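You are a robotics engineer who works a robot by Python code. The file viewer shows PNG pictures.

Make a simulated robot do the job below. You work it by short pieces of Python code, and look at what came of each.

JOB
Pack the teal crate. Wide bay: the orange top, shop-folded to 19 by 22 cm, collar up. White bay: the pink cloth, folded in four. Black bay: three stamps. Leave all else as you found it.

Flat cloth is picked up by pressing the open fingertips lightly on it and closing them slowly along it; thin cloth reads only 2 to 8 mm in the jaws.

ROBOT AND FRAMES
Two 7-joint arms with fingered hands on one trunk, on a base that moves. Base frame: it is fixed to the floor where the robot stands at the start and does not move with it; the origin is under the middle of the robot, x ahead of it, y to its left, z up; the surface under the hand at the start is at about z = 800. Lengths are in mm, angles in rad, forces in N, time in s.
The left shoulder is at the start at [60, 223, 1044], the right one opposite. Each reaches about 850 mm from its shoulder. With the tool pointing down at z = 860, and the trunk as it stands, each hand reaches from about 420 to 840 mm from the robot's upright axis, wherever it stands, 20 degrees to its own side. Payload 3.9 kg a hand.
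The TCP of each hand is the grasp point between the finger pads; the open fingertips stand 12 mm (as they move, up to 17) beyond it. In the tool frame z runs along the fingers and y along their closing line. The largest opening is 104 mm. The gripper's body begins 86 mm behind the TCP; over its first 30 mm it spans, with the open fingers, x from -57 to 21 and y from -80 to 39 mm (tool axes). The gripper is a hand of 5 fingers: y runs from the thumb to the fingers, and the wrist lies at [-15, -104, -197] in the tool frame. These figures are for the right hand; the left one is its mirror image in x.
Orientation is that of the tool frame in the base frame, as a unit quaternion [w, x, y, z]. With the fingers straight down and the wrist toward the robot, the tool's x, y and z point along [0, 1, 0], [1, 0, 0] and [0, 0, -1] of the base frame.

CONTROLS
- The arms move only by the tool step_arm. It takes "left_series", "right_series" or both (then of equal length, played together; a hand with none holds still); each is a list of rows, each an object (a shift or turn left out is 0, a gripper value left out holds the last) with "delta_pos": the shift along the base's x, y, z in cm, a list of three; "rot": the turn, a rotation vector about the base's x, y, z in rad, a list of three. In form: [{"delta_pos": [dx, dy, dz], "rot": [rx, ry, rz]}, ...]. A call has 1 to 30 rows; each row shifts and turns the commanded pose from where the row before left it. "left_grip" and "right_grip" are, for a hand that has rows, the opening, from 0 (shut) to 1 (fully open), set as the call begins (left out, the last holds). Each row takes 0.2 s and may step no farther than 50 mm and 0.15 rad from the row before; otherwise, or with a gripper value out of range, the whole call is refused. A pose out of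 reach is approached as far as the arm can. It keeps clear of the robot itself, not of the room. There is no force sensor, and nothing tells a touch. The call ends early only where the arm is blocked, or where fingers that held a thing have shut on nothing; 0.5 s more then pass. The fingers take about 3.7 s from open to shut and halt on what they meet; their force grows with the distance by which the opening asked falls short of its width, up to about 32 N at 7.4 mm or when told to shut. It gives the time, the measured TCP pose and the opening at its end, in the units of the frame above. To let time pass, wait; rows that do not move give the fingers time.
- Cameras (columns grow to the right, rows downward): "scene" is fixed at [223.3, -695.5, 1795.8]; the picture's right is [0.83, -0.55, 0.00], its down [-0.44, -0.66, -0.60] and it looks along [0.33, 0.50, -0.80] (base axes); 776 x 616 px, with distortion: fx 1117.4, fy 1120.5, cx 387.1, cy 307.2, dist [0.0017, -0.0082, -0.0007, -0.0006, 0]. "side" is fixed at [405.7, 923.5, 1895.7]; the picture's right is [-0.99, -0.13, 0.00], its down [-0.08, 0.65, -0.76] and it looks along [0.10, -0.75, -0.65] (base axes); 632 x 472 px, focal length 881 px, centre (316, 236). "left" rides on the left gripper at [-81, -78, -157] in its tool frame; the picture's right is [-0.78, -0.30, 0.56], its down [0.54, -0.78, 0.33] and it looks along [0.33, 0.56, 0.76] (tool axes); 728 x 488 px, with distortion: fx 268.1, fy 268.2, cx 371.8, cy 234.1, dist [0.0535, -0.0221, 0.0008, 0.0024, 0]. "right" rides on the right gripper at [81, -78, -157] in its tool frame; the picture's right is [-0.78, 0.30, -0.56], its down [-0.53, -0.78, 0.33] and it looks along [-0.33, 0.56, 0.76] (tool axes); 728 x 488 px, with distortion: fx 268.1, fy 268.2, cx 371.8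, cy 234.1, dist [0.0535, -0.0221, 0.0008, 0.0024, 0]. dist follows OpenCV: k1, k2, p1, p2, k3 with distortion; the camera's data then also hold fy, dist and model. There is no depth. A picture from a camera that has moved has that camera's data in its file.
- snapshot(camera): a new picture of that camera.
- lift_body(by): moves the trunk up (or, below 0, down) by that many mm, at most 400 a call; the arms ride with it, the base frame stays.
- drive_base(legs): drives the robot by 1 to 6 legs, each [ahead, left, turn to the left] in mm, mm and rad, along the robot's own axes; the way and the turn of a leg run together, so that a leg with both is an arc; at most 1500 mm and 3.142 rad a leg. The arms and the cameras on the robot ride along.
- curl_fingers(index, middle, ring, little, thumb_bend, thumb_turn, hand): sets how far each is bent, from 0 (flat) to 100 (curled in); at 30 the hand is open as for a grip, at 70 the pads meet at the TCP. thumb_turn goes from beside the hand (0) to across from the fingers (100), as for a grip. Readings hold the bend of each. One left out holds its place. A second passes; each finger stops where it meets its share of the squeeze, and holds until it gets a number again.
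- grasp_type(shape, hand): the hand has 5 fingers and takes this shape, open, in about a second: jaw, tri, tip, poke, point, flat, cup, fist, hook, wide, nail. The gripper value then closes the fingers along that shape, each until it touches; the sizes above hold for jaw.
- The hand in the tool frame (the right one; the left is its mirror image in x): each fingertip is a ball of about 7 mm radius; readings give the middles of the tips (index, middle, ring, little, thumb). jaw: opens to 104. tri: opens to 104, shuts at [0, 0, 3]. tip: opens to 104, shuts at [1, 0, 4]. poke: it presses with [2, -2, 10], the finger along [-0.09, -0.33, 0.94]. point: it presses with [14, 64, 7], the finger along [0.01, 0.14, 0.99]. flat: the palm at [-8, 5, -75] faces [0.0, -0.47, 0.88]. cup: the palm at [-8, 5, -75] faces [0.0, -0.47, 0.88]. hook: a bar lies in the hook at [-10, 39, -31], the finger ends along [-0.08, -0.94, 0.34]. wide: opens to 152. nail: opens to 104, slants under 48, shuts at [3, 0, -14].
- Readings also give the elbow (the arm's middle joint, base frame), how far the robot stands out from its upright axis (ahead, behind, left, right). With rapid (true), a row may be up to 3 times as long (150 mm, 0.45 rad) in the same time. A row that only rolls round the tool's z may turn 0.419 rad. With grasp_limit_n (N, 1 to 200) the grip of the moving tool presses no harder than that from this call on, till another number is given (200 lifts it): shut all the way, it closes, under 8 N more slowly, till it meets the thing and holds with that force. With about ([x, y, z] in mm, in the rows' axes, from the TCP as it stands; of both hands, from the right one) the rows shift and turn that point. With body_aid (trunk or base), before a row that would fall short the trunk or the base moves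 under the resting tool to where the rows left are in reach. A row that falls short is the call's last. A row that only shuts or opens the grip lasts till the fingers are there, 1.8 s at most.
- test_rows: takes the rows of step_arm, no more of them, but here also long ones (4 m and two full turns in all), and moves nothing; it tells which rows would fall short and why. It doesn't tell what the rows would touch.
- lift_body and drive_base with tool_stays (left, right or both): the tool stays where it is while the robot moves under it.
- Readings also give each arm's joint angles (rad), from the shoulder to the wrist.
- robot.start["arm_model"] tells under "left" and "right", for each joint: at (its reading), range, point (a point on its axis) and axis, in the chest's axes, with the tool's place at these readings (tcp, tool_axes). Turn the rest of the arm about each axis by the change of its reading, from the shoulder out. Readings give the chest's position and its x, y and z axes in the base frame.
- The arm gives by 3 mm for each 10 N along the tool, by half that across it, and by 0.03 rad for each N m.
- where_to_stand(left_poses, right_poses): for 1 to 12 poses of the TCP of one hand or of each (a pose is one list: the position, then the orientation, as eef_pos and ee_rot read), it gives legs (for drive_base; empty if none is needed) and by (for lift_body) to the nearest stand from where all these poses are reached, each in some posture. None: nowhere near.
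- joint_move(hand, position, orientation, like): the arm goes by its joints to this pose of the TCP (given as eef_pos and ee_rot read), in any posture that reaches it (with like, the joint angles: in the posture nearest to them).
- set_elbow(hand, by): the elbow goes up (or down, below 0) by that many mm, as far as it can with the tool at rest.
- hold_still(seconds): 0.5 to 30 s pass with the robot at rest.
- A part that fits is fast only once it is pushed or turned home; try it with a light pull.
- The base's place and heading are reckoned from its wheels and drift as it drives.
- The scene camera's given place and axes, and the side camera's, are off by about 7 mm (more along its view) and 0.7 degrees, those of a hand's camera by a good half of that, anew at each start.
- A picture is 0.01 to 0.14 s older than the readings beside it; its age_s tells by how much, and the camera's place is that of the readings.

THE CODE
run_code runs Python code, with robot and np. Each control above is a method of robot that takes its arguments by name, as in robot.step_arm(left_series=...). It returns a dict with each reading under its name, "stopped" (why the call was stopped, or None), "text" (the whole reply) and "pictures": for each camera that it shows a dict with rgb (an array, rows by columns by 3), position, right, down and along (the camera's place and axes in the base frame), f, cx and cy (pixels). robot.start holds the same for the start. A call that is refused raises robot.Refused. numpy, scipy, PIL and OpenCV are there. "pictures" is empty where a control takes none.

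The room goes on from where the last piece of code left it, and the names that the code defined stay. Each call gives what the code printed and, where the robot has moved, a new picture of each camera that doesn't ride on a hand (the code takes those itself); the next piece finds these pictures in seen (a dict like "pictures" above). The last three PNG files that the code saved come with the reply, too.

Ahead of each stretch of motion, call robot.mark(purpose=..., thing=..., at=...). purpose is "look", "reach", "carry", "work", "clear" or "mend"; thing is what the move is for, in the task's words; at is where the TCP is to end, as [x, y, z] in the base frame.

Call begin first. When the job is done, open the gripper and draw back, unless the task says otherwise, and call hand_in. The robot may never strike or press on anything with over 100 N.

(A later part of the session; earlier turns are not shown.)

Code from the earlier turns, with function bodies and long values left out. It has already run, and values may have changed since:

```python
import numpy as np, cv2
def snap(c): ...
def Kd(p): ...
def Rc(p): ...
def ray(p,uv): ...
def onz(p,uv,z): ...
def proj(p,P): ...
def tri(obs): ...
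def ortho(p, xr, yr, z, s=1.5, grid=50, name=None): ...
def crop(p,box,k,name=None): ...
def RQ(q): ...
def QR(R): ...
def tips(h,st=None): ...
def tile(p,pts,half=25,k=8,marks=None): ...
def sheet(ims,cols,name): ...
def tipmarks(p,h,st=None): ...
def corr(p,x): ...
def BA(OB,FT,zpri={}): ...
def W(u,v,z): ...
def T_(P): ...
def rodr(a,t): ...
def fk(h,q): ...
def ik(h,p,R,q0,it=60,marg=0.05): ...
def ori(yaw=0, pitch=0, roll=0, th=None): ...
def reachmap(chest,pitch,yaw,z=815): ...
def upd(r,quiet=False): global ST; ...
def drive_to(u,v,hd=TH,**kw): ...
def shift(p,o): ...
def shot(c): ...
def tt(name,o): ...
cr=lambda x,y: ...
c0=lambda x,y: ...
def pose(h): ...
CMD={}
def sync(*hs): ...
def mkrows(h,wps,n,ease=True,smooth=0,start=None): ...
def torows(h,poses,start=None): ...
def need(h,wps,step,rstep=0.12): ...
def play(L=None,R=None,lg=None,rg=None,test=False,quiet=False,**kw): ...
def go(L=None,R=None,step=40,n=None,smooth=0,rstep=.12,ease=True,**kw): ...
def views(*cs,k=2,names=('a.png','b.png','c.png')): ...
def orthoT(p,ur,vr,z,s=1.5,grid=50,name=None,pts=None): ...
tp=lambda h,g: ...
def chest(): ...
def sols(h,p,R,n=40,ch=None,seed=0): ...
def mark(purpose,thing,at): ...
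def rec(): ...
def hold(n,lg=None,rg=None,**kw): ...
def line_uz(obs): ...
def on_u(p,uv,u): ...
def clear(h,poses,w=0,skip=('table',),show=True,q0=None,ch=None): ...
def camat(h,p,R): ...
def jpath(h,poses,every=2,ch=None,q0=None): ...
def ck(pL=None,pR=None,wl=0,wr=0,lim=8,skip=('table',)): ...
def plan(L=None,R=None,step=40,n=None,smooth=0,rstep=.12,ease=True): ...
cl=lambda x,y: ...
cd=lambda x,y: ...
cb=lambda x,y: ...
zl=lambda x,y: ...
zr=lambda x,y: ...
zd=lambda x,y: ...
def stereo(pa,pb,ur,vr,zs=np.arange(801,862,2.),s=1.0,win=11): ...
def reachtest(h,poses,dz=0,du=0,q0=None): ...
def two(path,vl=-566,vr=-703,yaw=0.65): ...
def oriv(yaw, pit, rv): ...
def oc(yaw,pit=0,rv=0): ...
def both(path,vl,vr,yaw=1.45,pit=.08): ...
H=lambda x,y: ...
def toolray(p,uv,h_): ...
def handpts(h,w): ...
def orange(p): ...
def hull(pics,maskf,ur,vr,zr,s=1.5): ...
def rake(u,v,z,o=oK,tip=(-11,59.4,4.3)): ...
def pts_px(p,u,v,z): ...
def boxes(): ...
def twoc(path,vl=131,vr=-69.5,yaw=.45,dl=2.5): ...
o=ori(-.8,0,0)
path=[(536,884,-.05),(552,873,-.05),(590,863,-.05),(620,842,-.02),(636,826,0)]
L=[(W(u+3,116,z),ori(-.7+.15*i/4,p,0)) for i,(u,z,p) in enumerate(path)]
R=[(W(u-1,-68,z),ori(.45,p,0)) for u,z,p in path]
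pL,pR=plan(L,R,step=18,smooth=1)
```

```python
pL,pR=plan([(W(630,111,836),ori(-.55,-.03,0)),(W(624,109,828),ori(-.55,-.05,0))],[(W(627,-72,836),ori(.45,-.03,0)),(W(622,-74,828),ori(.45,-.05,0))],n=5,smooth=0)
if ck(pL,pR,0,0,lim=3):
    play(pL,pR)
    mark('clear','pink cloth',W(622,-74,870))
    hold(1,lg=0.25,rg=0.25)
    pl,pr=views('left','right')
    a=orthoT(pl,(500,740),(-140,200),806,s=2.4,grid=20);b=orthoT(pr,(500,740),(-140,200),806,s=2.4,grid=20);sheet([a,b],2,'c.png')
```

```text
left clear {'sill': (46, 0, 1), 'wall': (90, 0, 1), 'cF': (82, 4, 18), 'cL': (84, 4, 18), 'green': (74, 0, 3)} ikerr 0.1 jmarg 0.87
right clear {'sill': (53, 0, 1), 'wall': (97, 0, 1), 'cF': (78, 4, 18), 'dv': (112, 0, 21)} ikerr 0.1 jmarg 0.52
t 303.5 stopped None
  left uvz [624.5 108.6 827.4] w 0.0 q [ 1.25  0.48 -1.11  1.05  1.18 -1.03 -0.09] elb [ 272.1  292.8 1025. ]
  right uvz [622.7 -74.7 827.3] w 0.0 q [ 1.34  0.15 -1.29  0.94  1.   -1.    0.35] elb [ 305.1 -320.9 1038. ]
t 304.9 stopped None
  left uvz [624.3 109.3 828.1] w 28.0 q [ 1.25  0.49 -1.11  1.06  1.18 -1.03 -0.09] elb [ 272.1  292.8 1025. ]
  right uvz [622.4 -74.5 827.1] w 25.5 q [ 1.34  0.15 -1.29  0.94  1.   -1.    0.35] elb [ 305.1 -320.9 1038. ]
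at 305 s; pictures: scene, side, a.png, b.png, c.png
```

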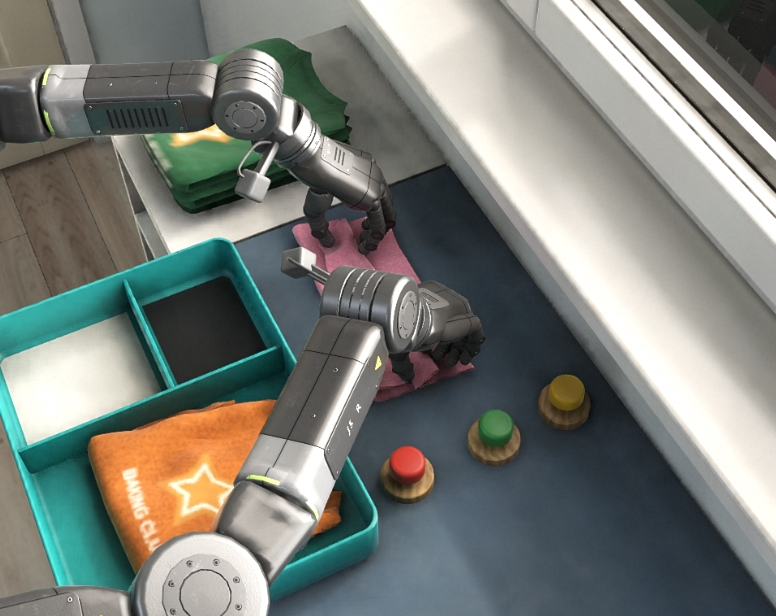

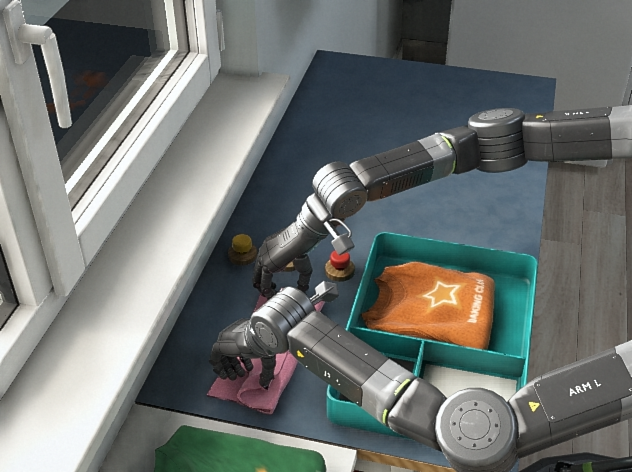

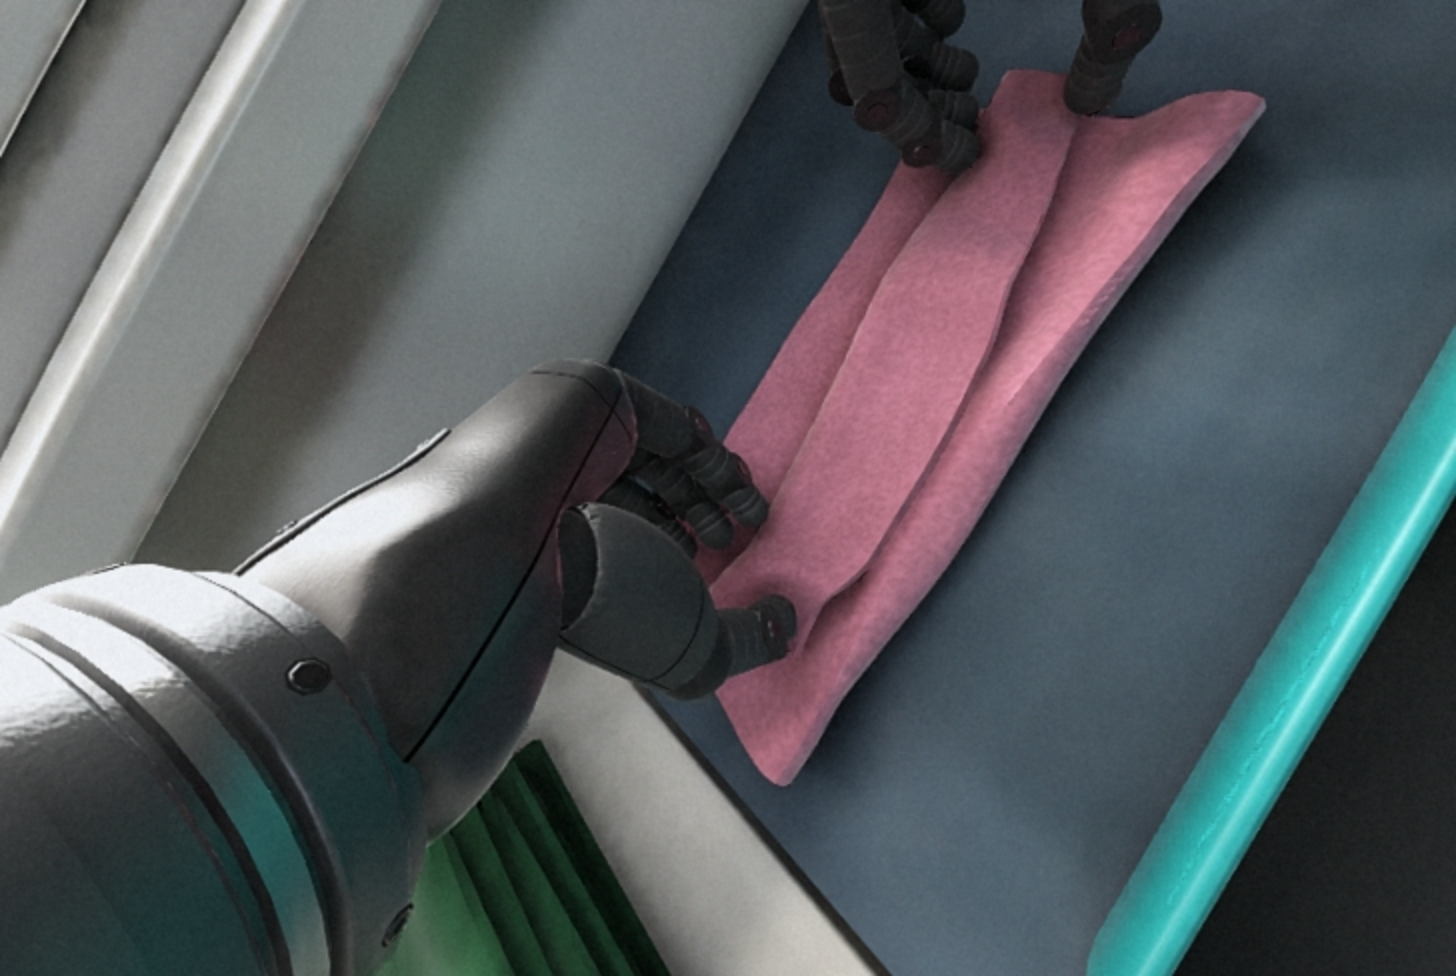

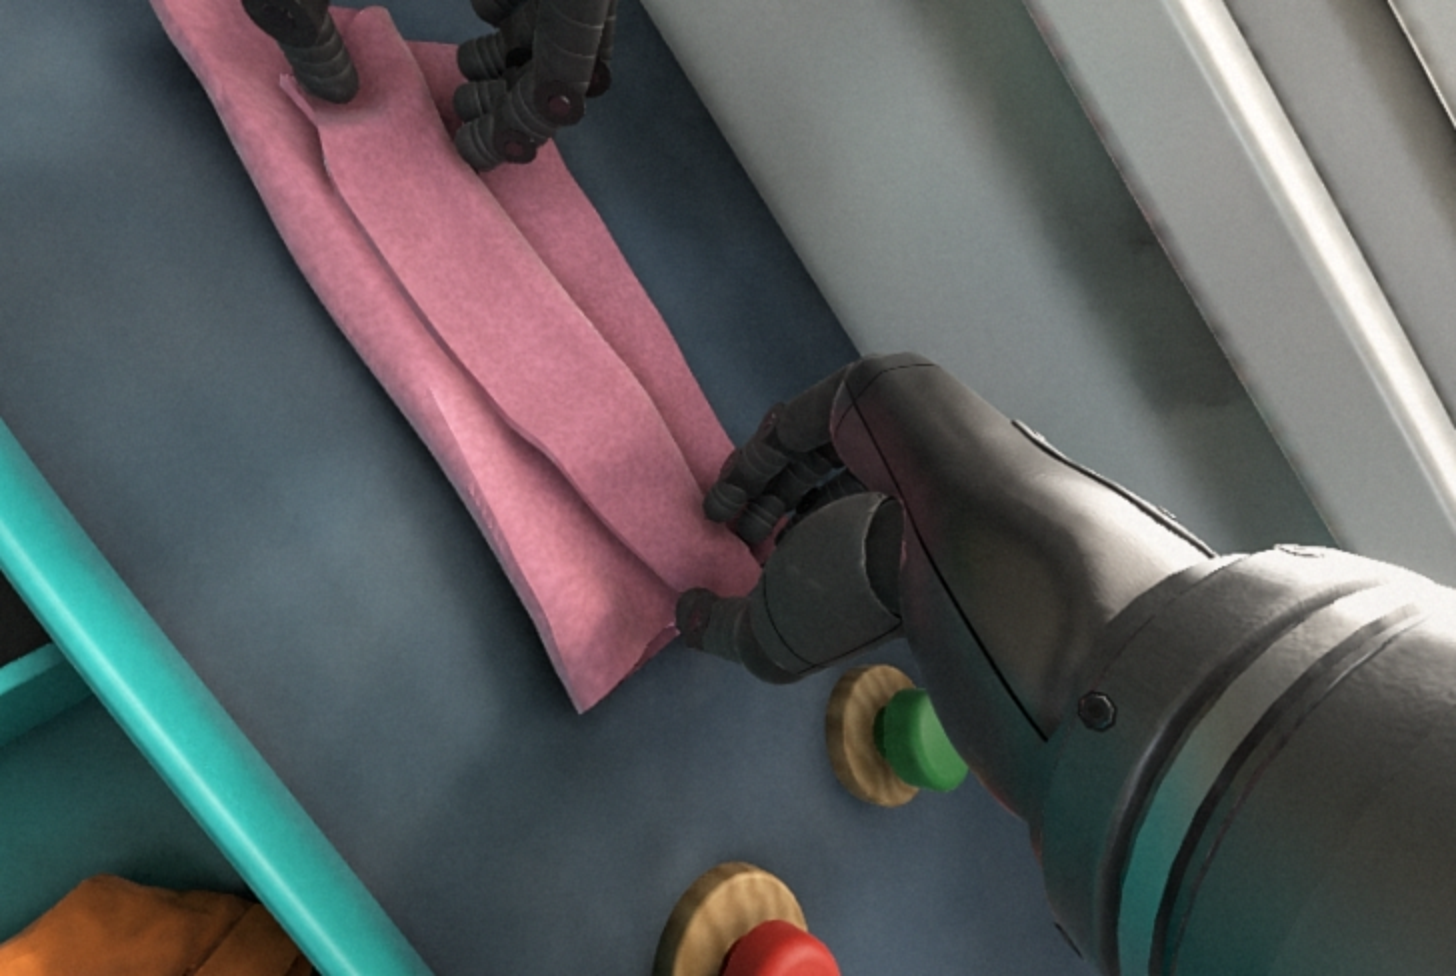

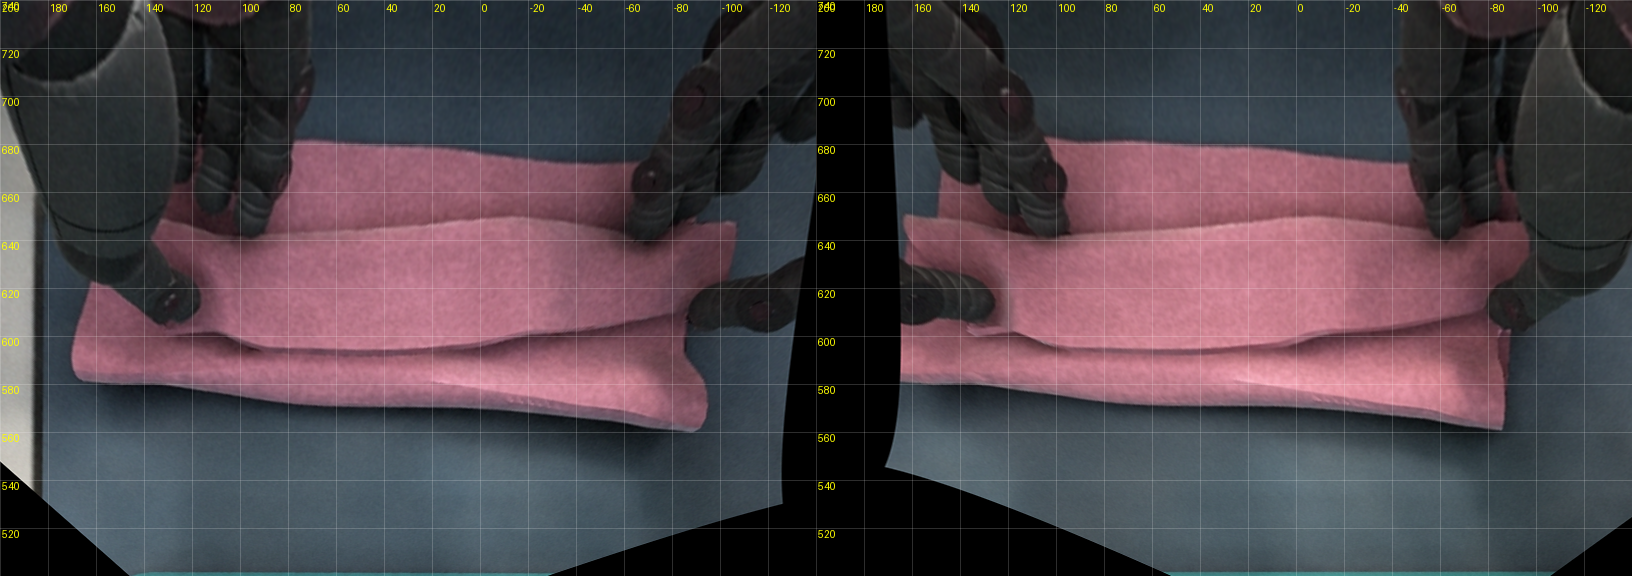

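```python
zm,cm=stereo(pl,pr,(550,700),(-100,170),zs=np.arange(798,835,1.),s=2.0,win=21)
for u in range(570,690,8): print(u,[int(np.median(zm[(700-u)*2-3:(700-u)*2+4,(170-v)*2-10:(170-v)*2+11])) for v in range(100,-70,-20)])
a=orthoT(pl,(550,700),(-110,180),816,s=4,grid=10);b=orthoT(pr,(550,700),(-110,180),816,s=4,grid=10);sheet([a,b],1,'a.png')
```

```text
570 [801, 798, 798, 798, 798, 798, 798, 798, 800]
578 [800, 798, 801, 800, 802, 803, 811, 805, 814]
586 [813, 815, 812, 814, 817, 818, 830, 831, 808]
594 [815, 803, 802, 819, 824, 816, 829, 817, 821]
602 [819, 799, 798, 801, 806, 815, 820, 818, 818]
610 [821, 814, 813, 813, 813, 816, 803, 807, 817]
618 [819, 814, 813, 813, 814, 817, 819, 815, 819]
626 [816, 815, 832, 829, 829, 833, 820, 816, 817]
634 [815, 815, 815, 817, 819, 820, 819, 815, 812]
642 [805, 804, 812, 812, 820, 820, 811, 809, 811]
650 [799, 800, 801, 808, 812, 814, 809, 808, 804]
658 [815, 800, 825, 824, 821, 802, 802, 815, 800]
666 [813, 829, 816, 815, 814, 810, 808, 809, 812]
674 [806, 820, 809, 810, 808, 803, 803, 801, 818]
682 [830, 814, 809, 809, 806, 803, 802, 800, 829]
at 305 s; pictures: a.png
```

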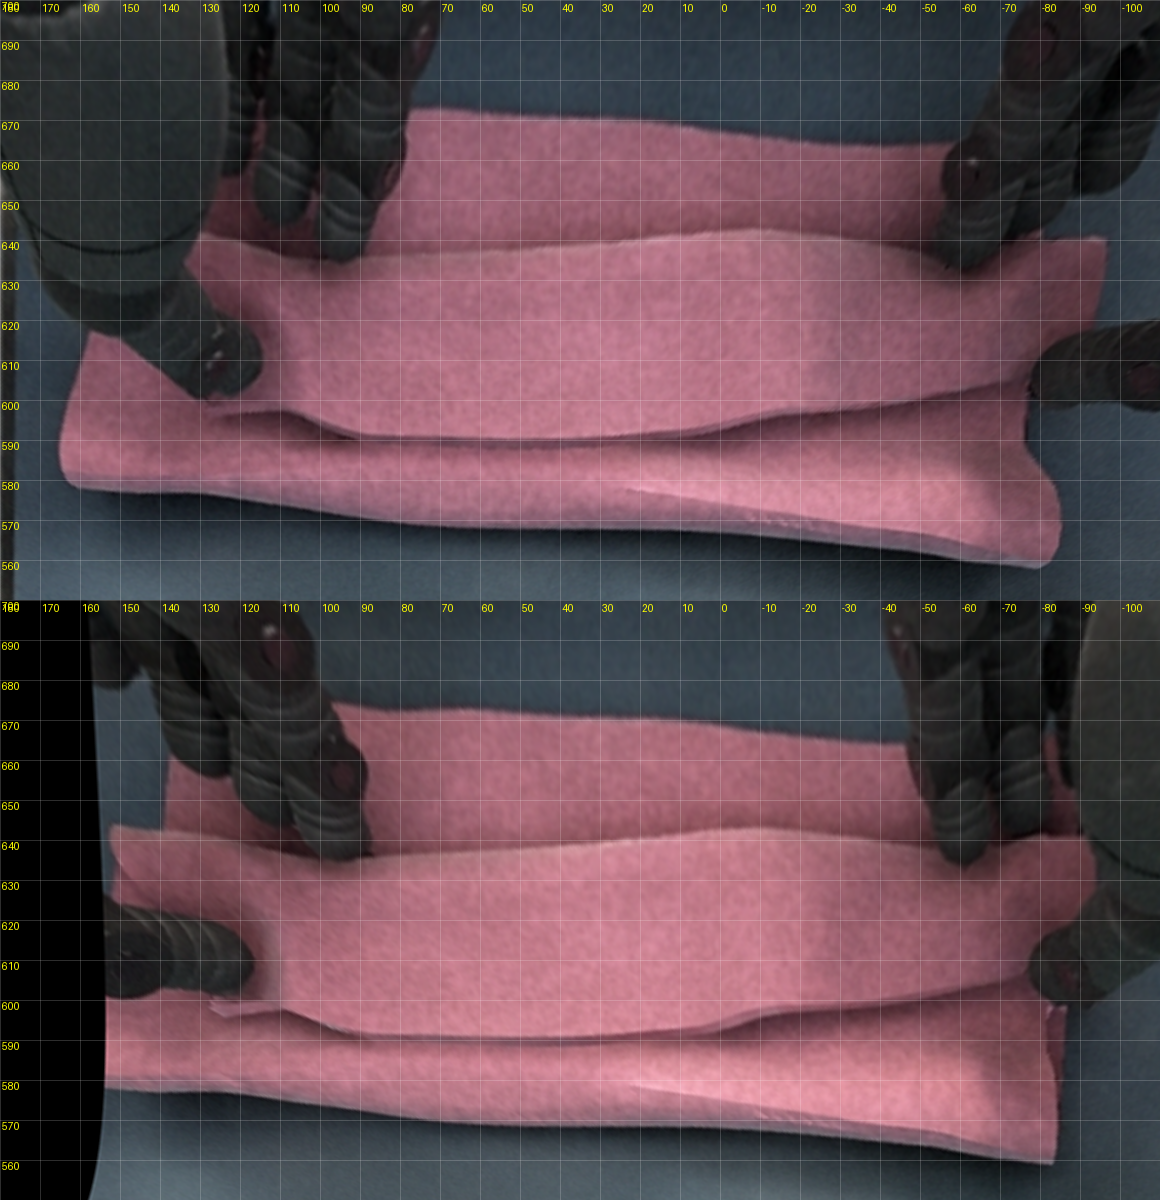

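```python
mark('mend','pink cloth (unroll its edge)',W(686,-32,823))
oL=ori(-.6,0.05,0);oR=ori(.6,0.05,0)
pL,pR=plan([(W(621,108,846),ori(-.57,0,0)),(W(603,98,846),oL),(W(600,97,824),oL)],[(W(620,-72,846),ori(.5,0,0)),(W(606,-36,846),oR),(W(605,-33,825),oR)],n=9,smooth=1)
if ck(pL,pR,10,10,lim=3):
    play(pL,pR,lg=0.13,rg=0.13);rec()
    pL,pR=plan([(W(645,97,823.5),oL)],[(W(648,-33,824),oR)],n=5)
    if ck(pL,pR,10,10,lim=3): play(pL,pR)
    pl,pr=views('left','right')
    a=orthoT(pl,(520,740),(-140,200),810,s=2.4,grid=20);b=orthoT(pr,(520,740),(-140,200),810,s=2.4,grid=20);sheet([a,b],2,'c.png')
```

```text
left clear {'sill': (56, 0, 1), 'wall': (101, 0, 1), 'cF': (53, 8, 18), 'cL': (59, 8, 18), 'green': (83, 0, 3)} ikerr 0.3 jmarg 0.89
right clear {'sill': (60, 0, 1), 'wall': (105, 0, 1), 'cF': (57, 8, 18), 'cR': (117, 8, 24), 'dv': (80, 8, 18)} ikerr 0.2 jmarg 0.56
t 306.2 stopped stopped in row 5 (left hand): the held thing left the tool; the commanded pose is now the measured one
  left uvz [609.2 102.3 845.8] w 12.2 q [ 1.23  0.58 -1.11  1.23  1.19 -0.98 -0.04] elb [ 257.6  319.2 1025. ]
  right uvz [612.4 -52.5 845.5] w 13.3 q [ 1.33  0.18 -1.28  1.06  0.99 -0.96  0.32] elb [ 303.5 -332.2 1036. ]
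  ! left off by [ 9.2  5.3 21.8] 0.023
  ! right off by [  7.4 -19.5  20.5] 0.052
STOPPED stopped in row 5 (left hand): the held thing left the tool; the commanded pose is now the measured one

left 12.2 [64.0, 65.0, 65.0, 65.0, 65.0, 100.0] [[-5.7, 14.2, 4.1], [10.9, 12.9, 4.3], [28.4, 14.3, 0.1], [42.4, 15.8, -12.6], [0.7, -14.4, 2.9]]
right 13.3 [65.0, 65.0, 65.0, 64.0, 65.0, 100.0] [[7.2, 14.4, 4.4], [-10.3, 12.9, 4.1], [-27.4, 13.4, 0.3], [-43.0, 15.7, -12.0], [0.2, -15.1, 2.7]]
left clear {'sill': (44, 4, 1), 'wall': (82, 4, 0), 'cF': (76, 0, 18), 'cL': (79, 0, 18), 'green': (84, 4, 19)} ikerr 0.5 jmarg 0.85
right clear {'sill': (41, 4, 1), 'wall': (79, 4, 0), 'cF': (78, 0, 18), 'cR': (117, 4, 25), 'dv': (102, 4, 21)} ikerr 0.4 jmarg 0.41
t 308.5 stopped None
  left uvz [645.4  96.9 823. ] w 15.0 q [ 1.24  0.45 -1.09  0.97  1.24 -0.91 -0.22] elb [ 274.6  281.  1020. ]
  right uvz [648.2 -33.1 824.1] w 13.6 q [ 1.34  0.01 -1.24  0.7   1.09 -0.84  0.05] elb [ 306.5 -276.4 1037. ]
at 308 s; pictures: scene, side, a.png, b.png, c.png
```

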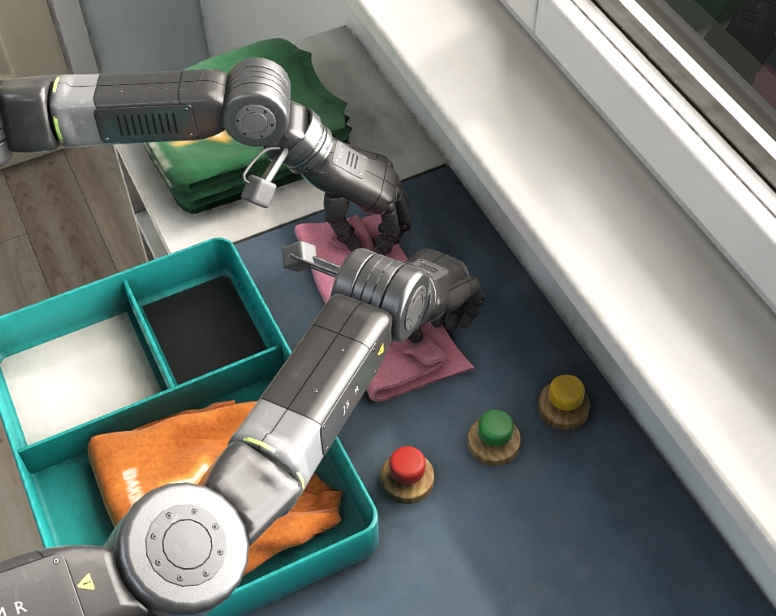

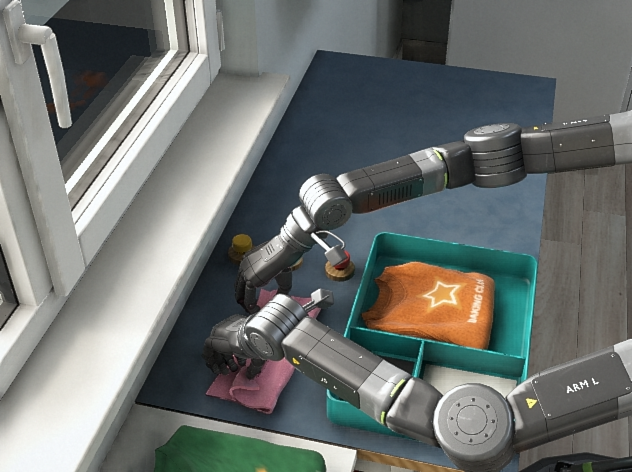

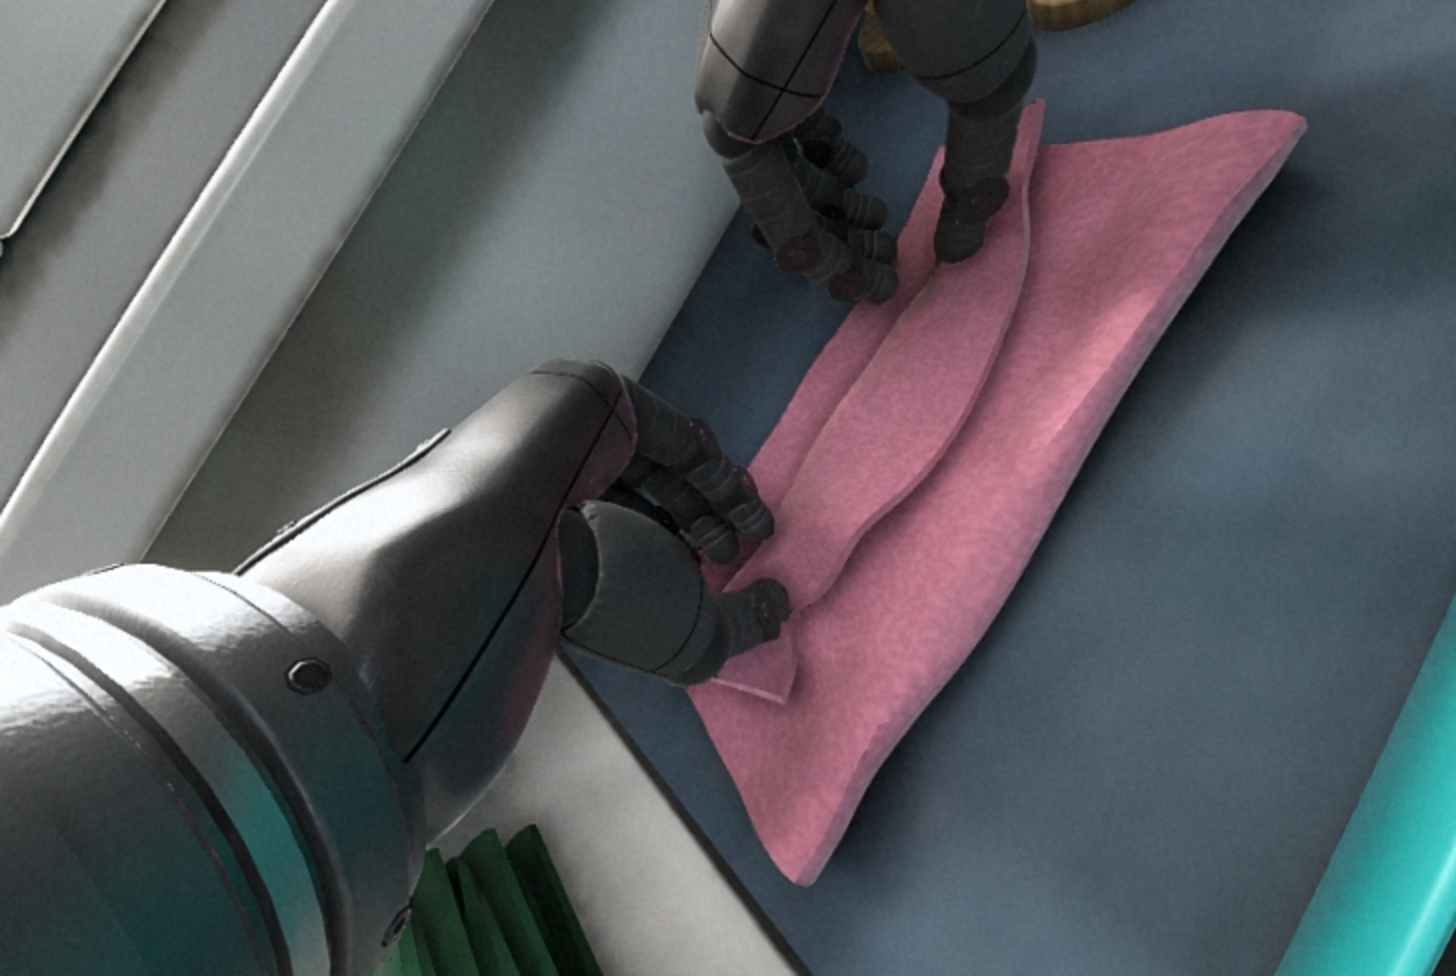

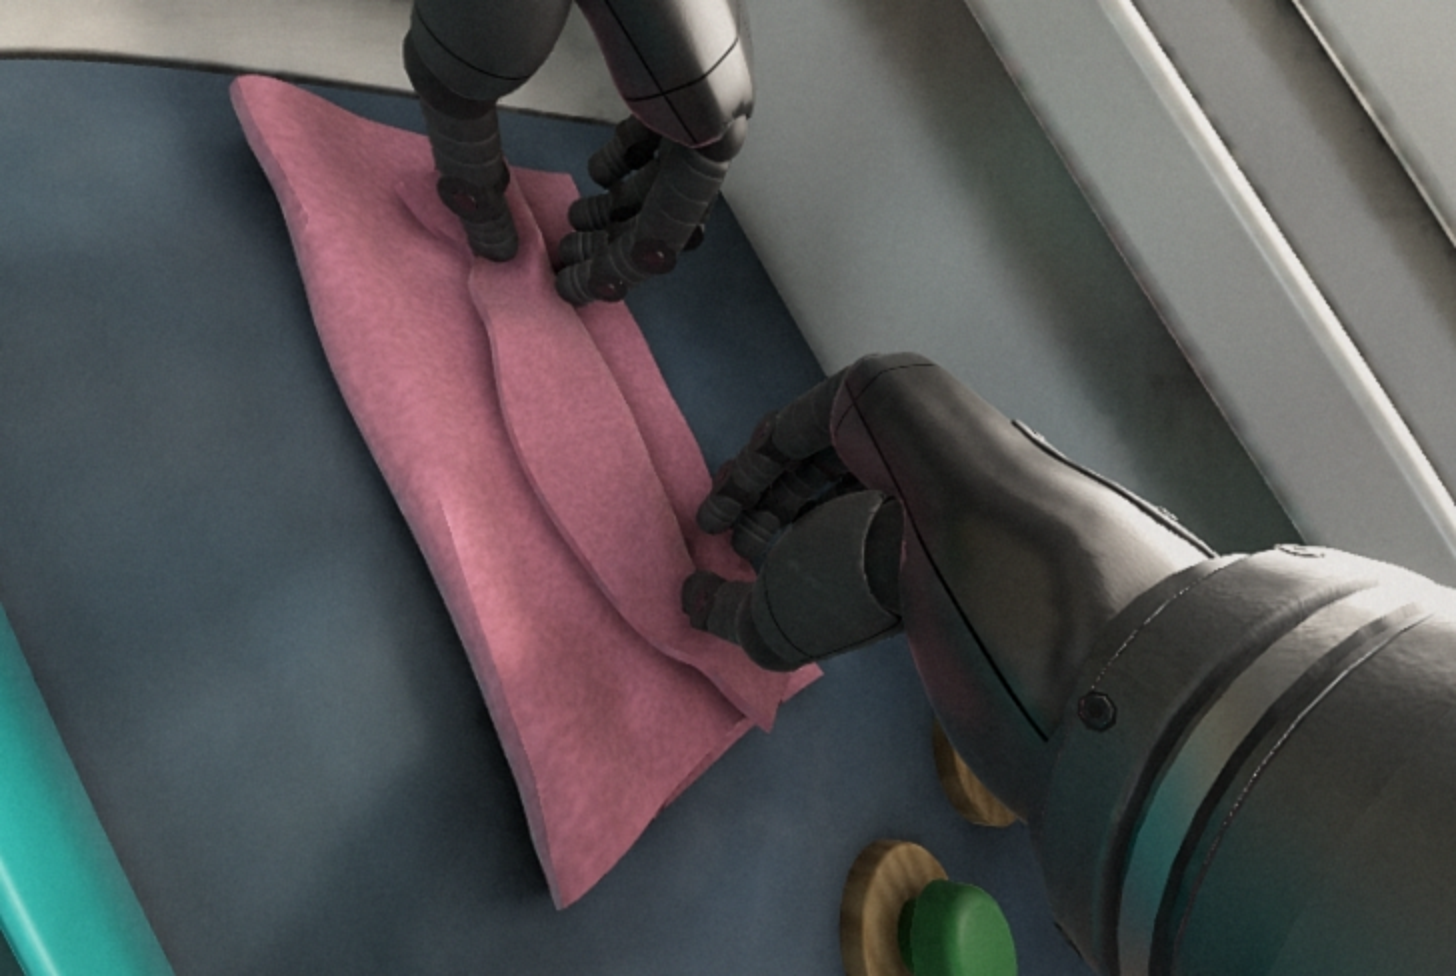

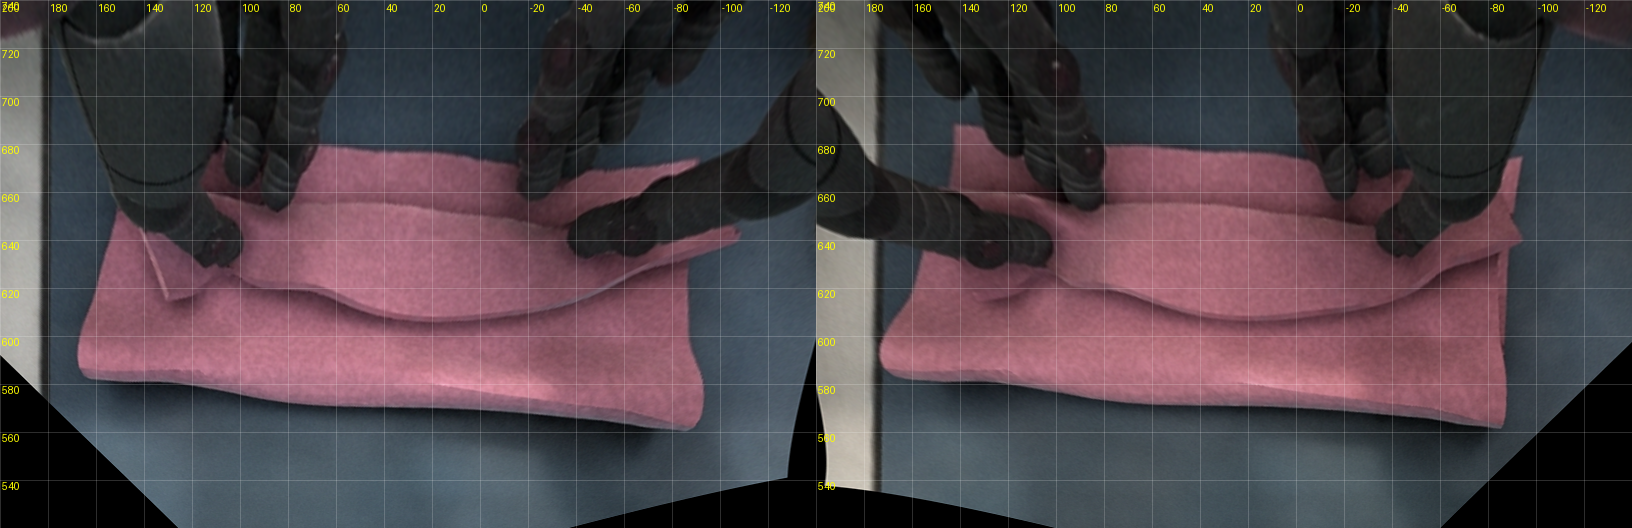

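```python
oL=ori(-.68,0.15,0);oR=ori(.68,0.15,0)
pL,pR=plan([(W(643,95,840),ori(-.62,.08,0)),(W(622,86,840),oL),(W(618,84,823),oL)],[(W(645,-33,840),ori(.62,.08,0)),(W(615,-33,840),oR),(W(611,-33,823.5),oR)],n=8,smooth=1)
if ck(pL,pR,5,5,lim=3):
    r=play(pL,pR,lg=0.0,rg=0.0);rec()
    if not r['stopped']:
        pL,pR=plan([(W(660,84,822.5),oL)],[(W(654,-33,823),oR)],n=5)
        if ck(pL,pR,5,5,lim=3): play(pL,pR)
    pl,pr=views('left','right')
    a=orthoT(pl,(520,740),(-140,200),810,s=2.4,grid=20);b=orthoT(pr,(520,740),(-140,200),810,s=2.4,grid=20);sheet([a,b],2,'c.png')
```

```text
left clear {'sill': (42, 0, 1), 'wall': (85, 0, 0), 'cF': (63, 7, 18), 'cL': (71, 7, 18), 'dv': (116, 7, 21), 'green': (80, 7, 19)} ikerr 0.3 jmarg 0.86
right clear {'sill': (39, 0, 1), 'wall': (82, 0, 0), 'cF': (57, 7, 18), 'cR': (103, 7, 23), 'dv': (83, 7, 18)} ikerr 0.3 jmarg 0.43
t 310.7 stopped None
  left uvz [618.7  83.1 822.5] w 0.0 q [ 1.14  0.55 -1.06  1.19  1.25 -0.83 -0.22] elb [ 250.6  311.2 1001. ]
  right uvz [611.4 -33.3 823.8] w 0.0 q [ 1.24  0.2  -1.24  1.08  0.97 -0.8   0.18] elb [ 293.9 -335.5 1010. ]
left 0.0 [71.0, 70.0, 71.0, 72.0, 76.0, 100.0] [[-7.7, 0.5, 3.3], [5.5, 4.9, 4.9], [28.1, -0.1, 1.2], [43.0, 1.0, -12.5], [1.1, 1.2, 0.1]]
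right 0.0 [69.0, 71.0, 72.0, 72.0, 70.0, 100.0] [[6.9, 3.3, 4.1], [-10.4, -0.4, 4.3], [-27.9, 0.9, -0.2], [-43.2, 2.7, -13.3], [-1.6, 1.1, 2.9]]
left clear {'sill': (35, 4, 1), 'wall': (70, 4, 0), 'cF': (68, 0, 18), 'cL': (75, 0, 18), 'dv': (116, 0, 21), 'green': (79, 2, 19)} ikerr 0.5 jmarg 0.81
right clear {'sill': (40, 4, 1), 'wall': (76, 4, 0), 'cF': (62, 0, 18), 'cR': (103, 0, 23), 'dv': (87, 0, 18)} ikerr 0.5 jmarg 0.46
t 312.2 stopped None
  left uvz [660.4  83.2 822. ] w 0.0 q [ 1.21  0.41 -1.02  0.89  1.34 -0.83 -0.43] elb [ 276.   270.1 1011. ]
  right uvz [654.6 -33.2 823.4] w 0.0 q [ 1.29  0.05 -1.19  0.74  1.13 -0.74 -0.09] elb [ 302.2 -290.1 1024. ]
at 315 s; pictures: scene, side, a.png, b.png, c.png
```

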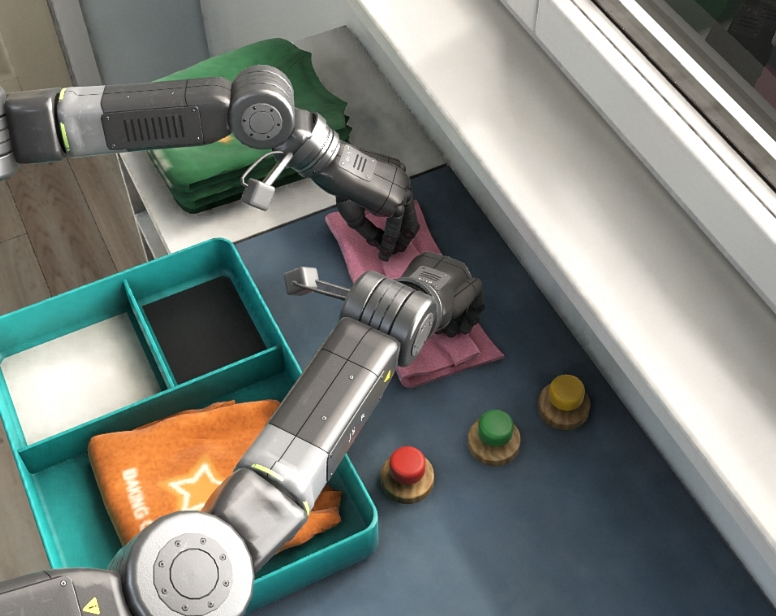

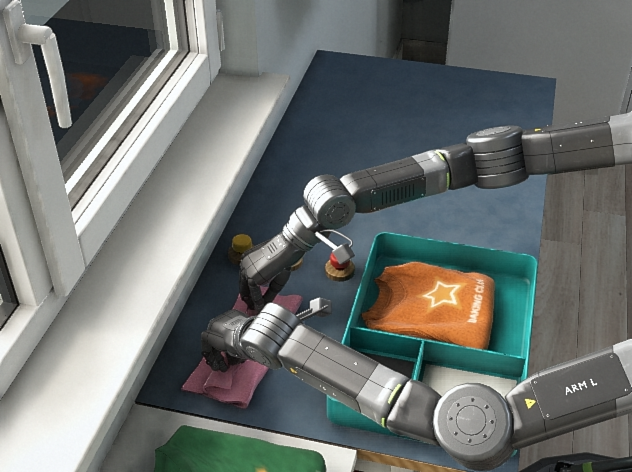

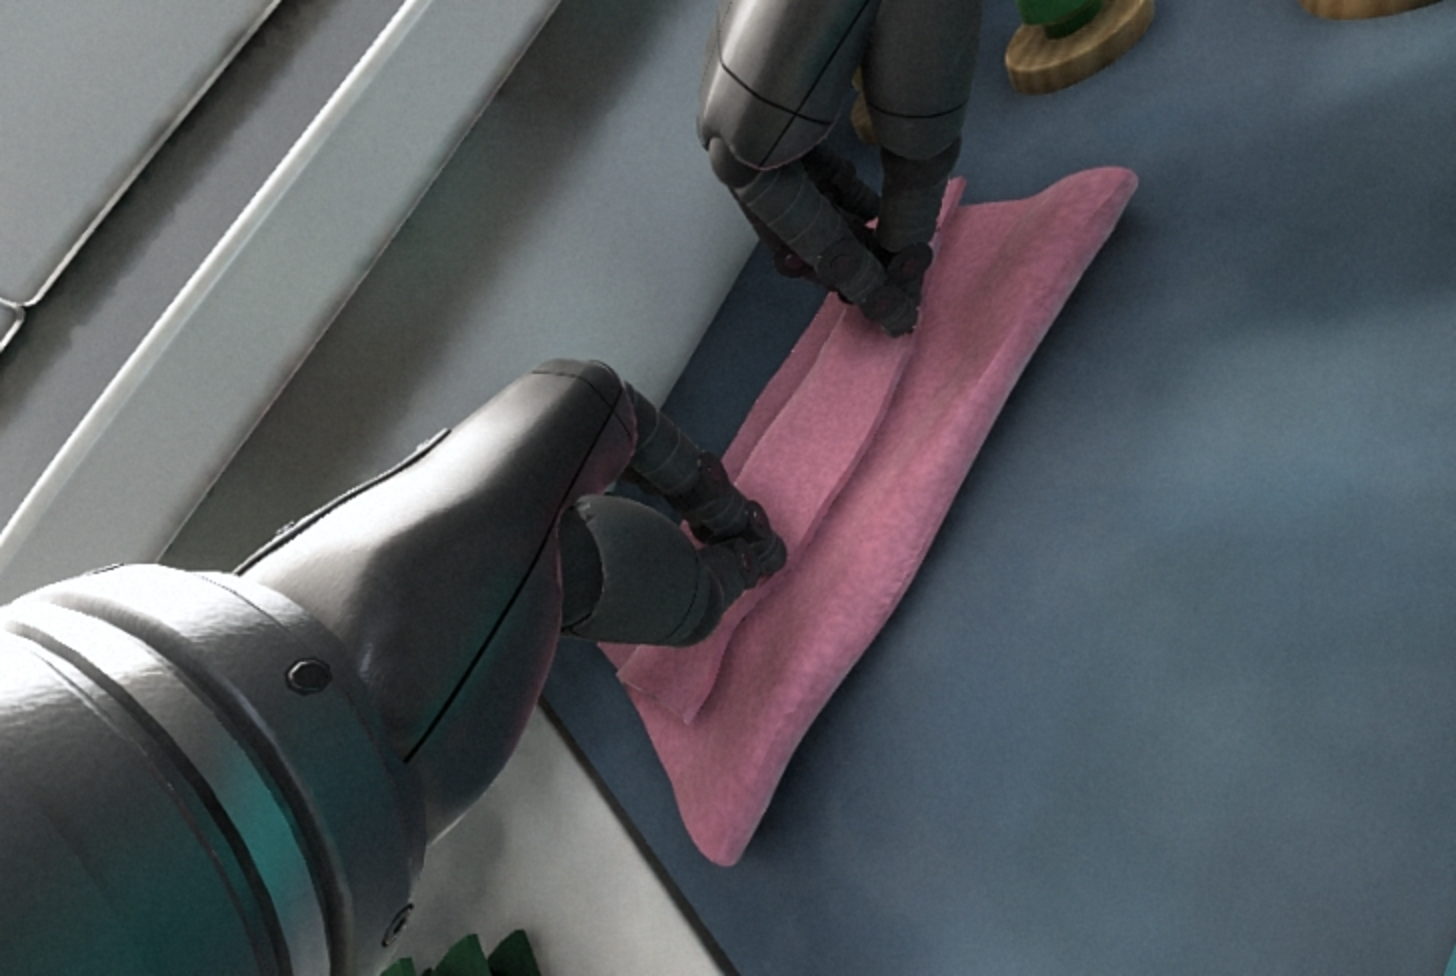

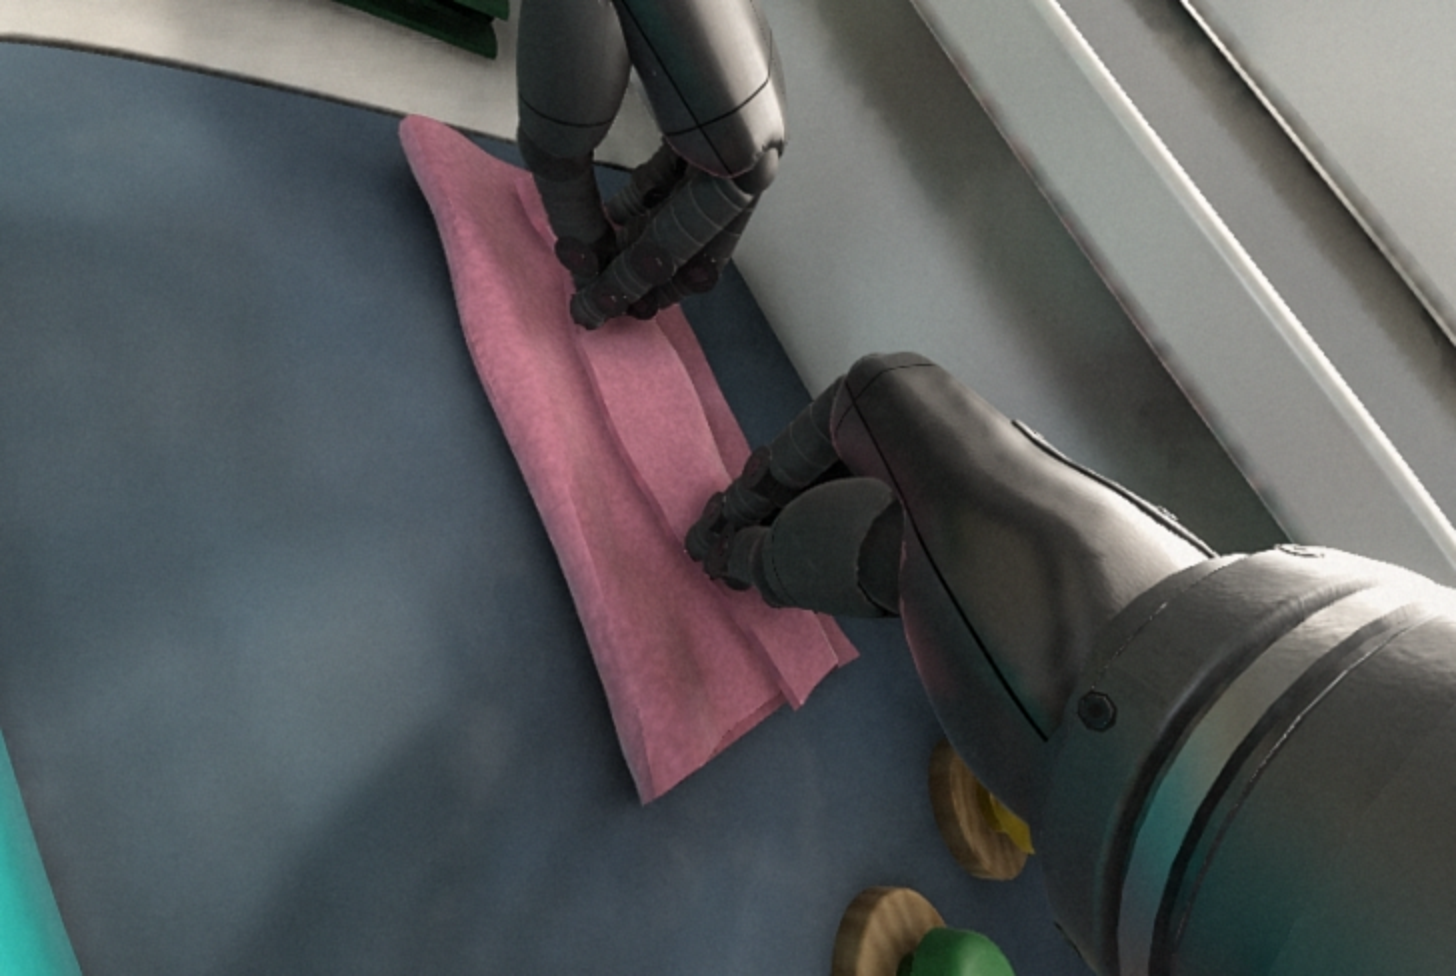

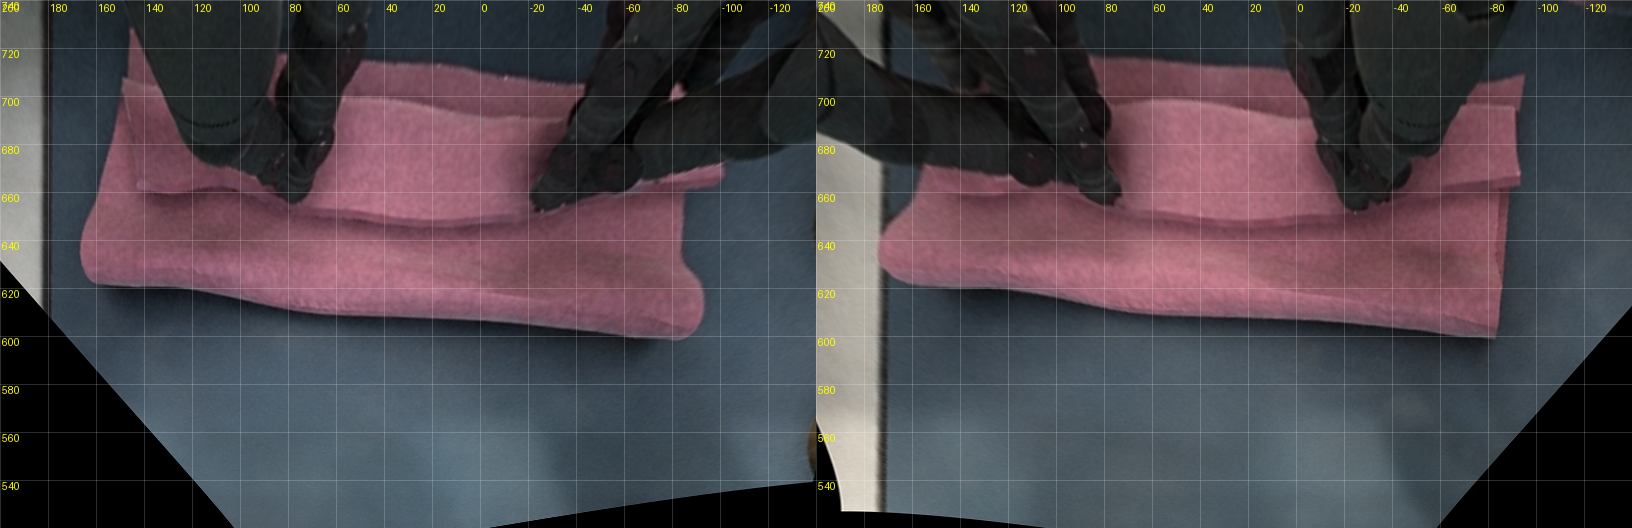

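```python
import inspect
sc=shot('scene'); sd=shot('side')
a=orthoT(sc,(480,790),(-160,240),804,s=2.2,grid=20,name=None) if False else None
```

```text
at 317 s; pictures: none, as the robot has not moved
```

```python
sc=shot('scene'); sd=shot('side')
a=orthoT(sc,(520,790),(-160,240),806,s=2.2,grid=20)
b=orthoT(sd,(520,790),(-160,240),806,s=2.2,grid=20)
sheet([a,b],1,'c.png')
pl,pr=views('left','right')
print(T_(pose('left')[0]),T_(pose('right')[0]))
```

```text
[660.4  83.2 822. ] [654.6 -33.2 823.4]
at 322 s; pictures: c.png, a.png, b.png
```

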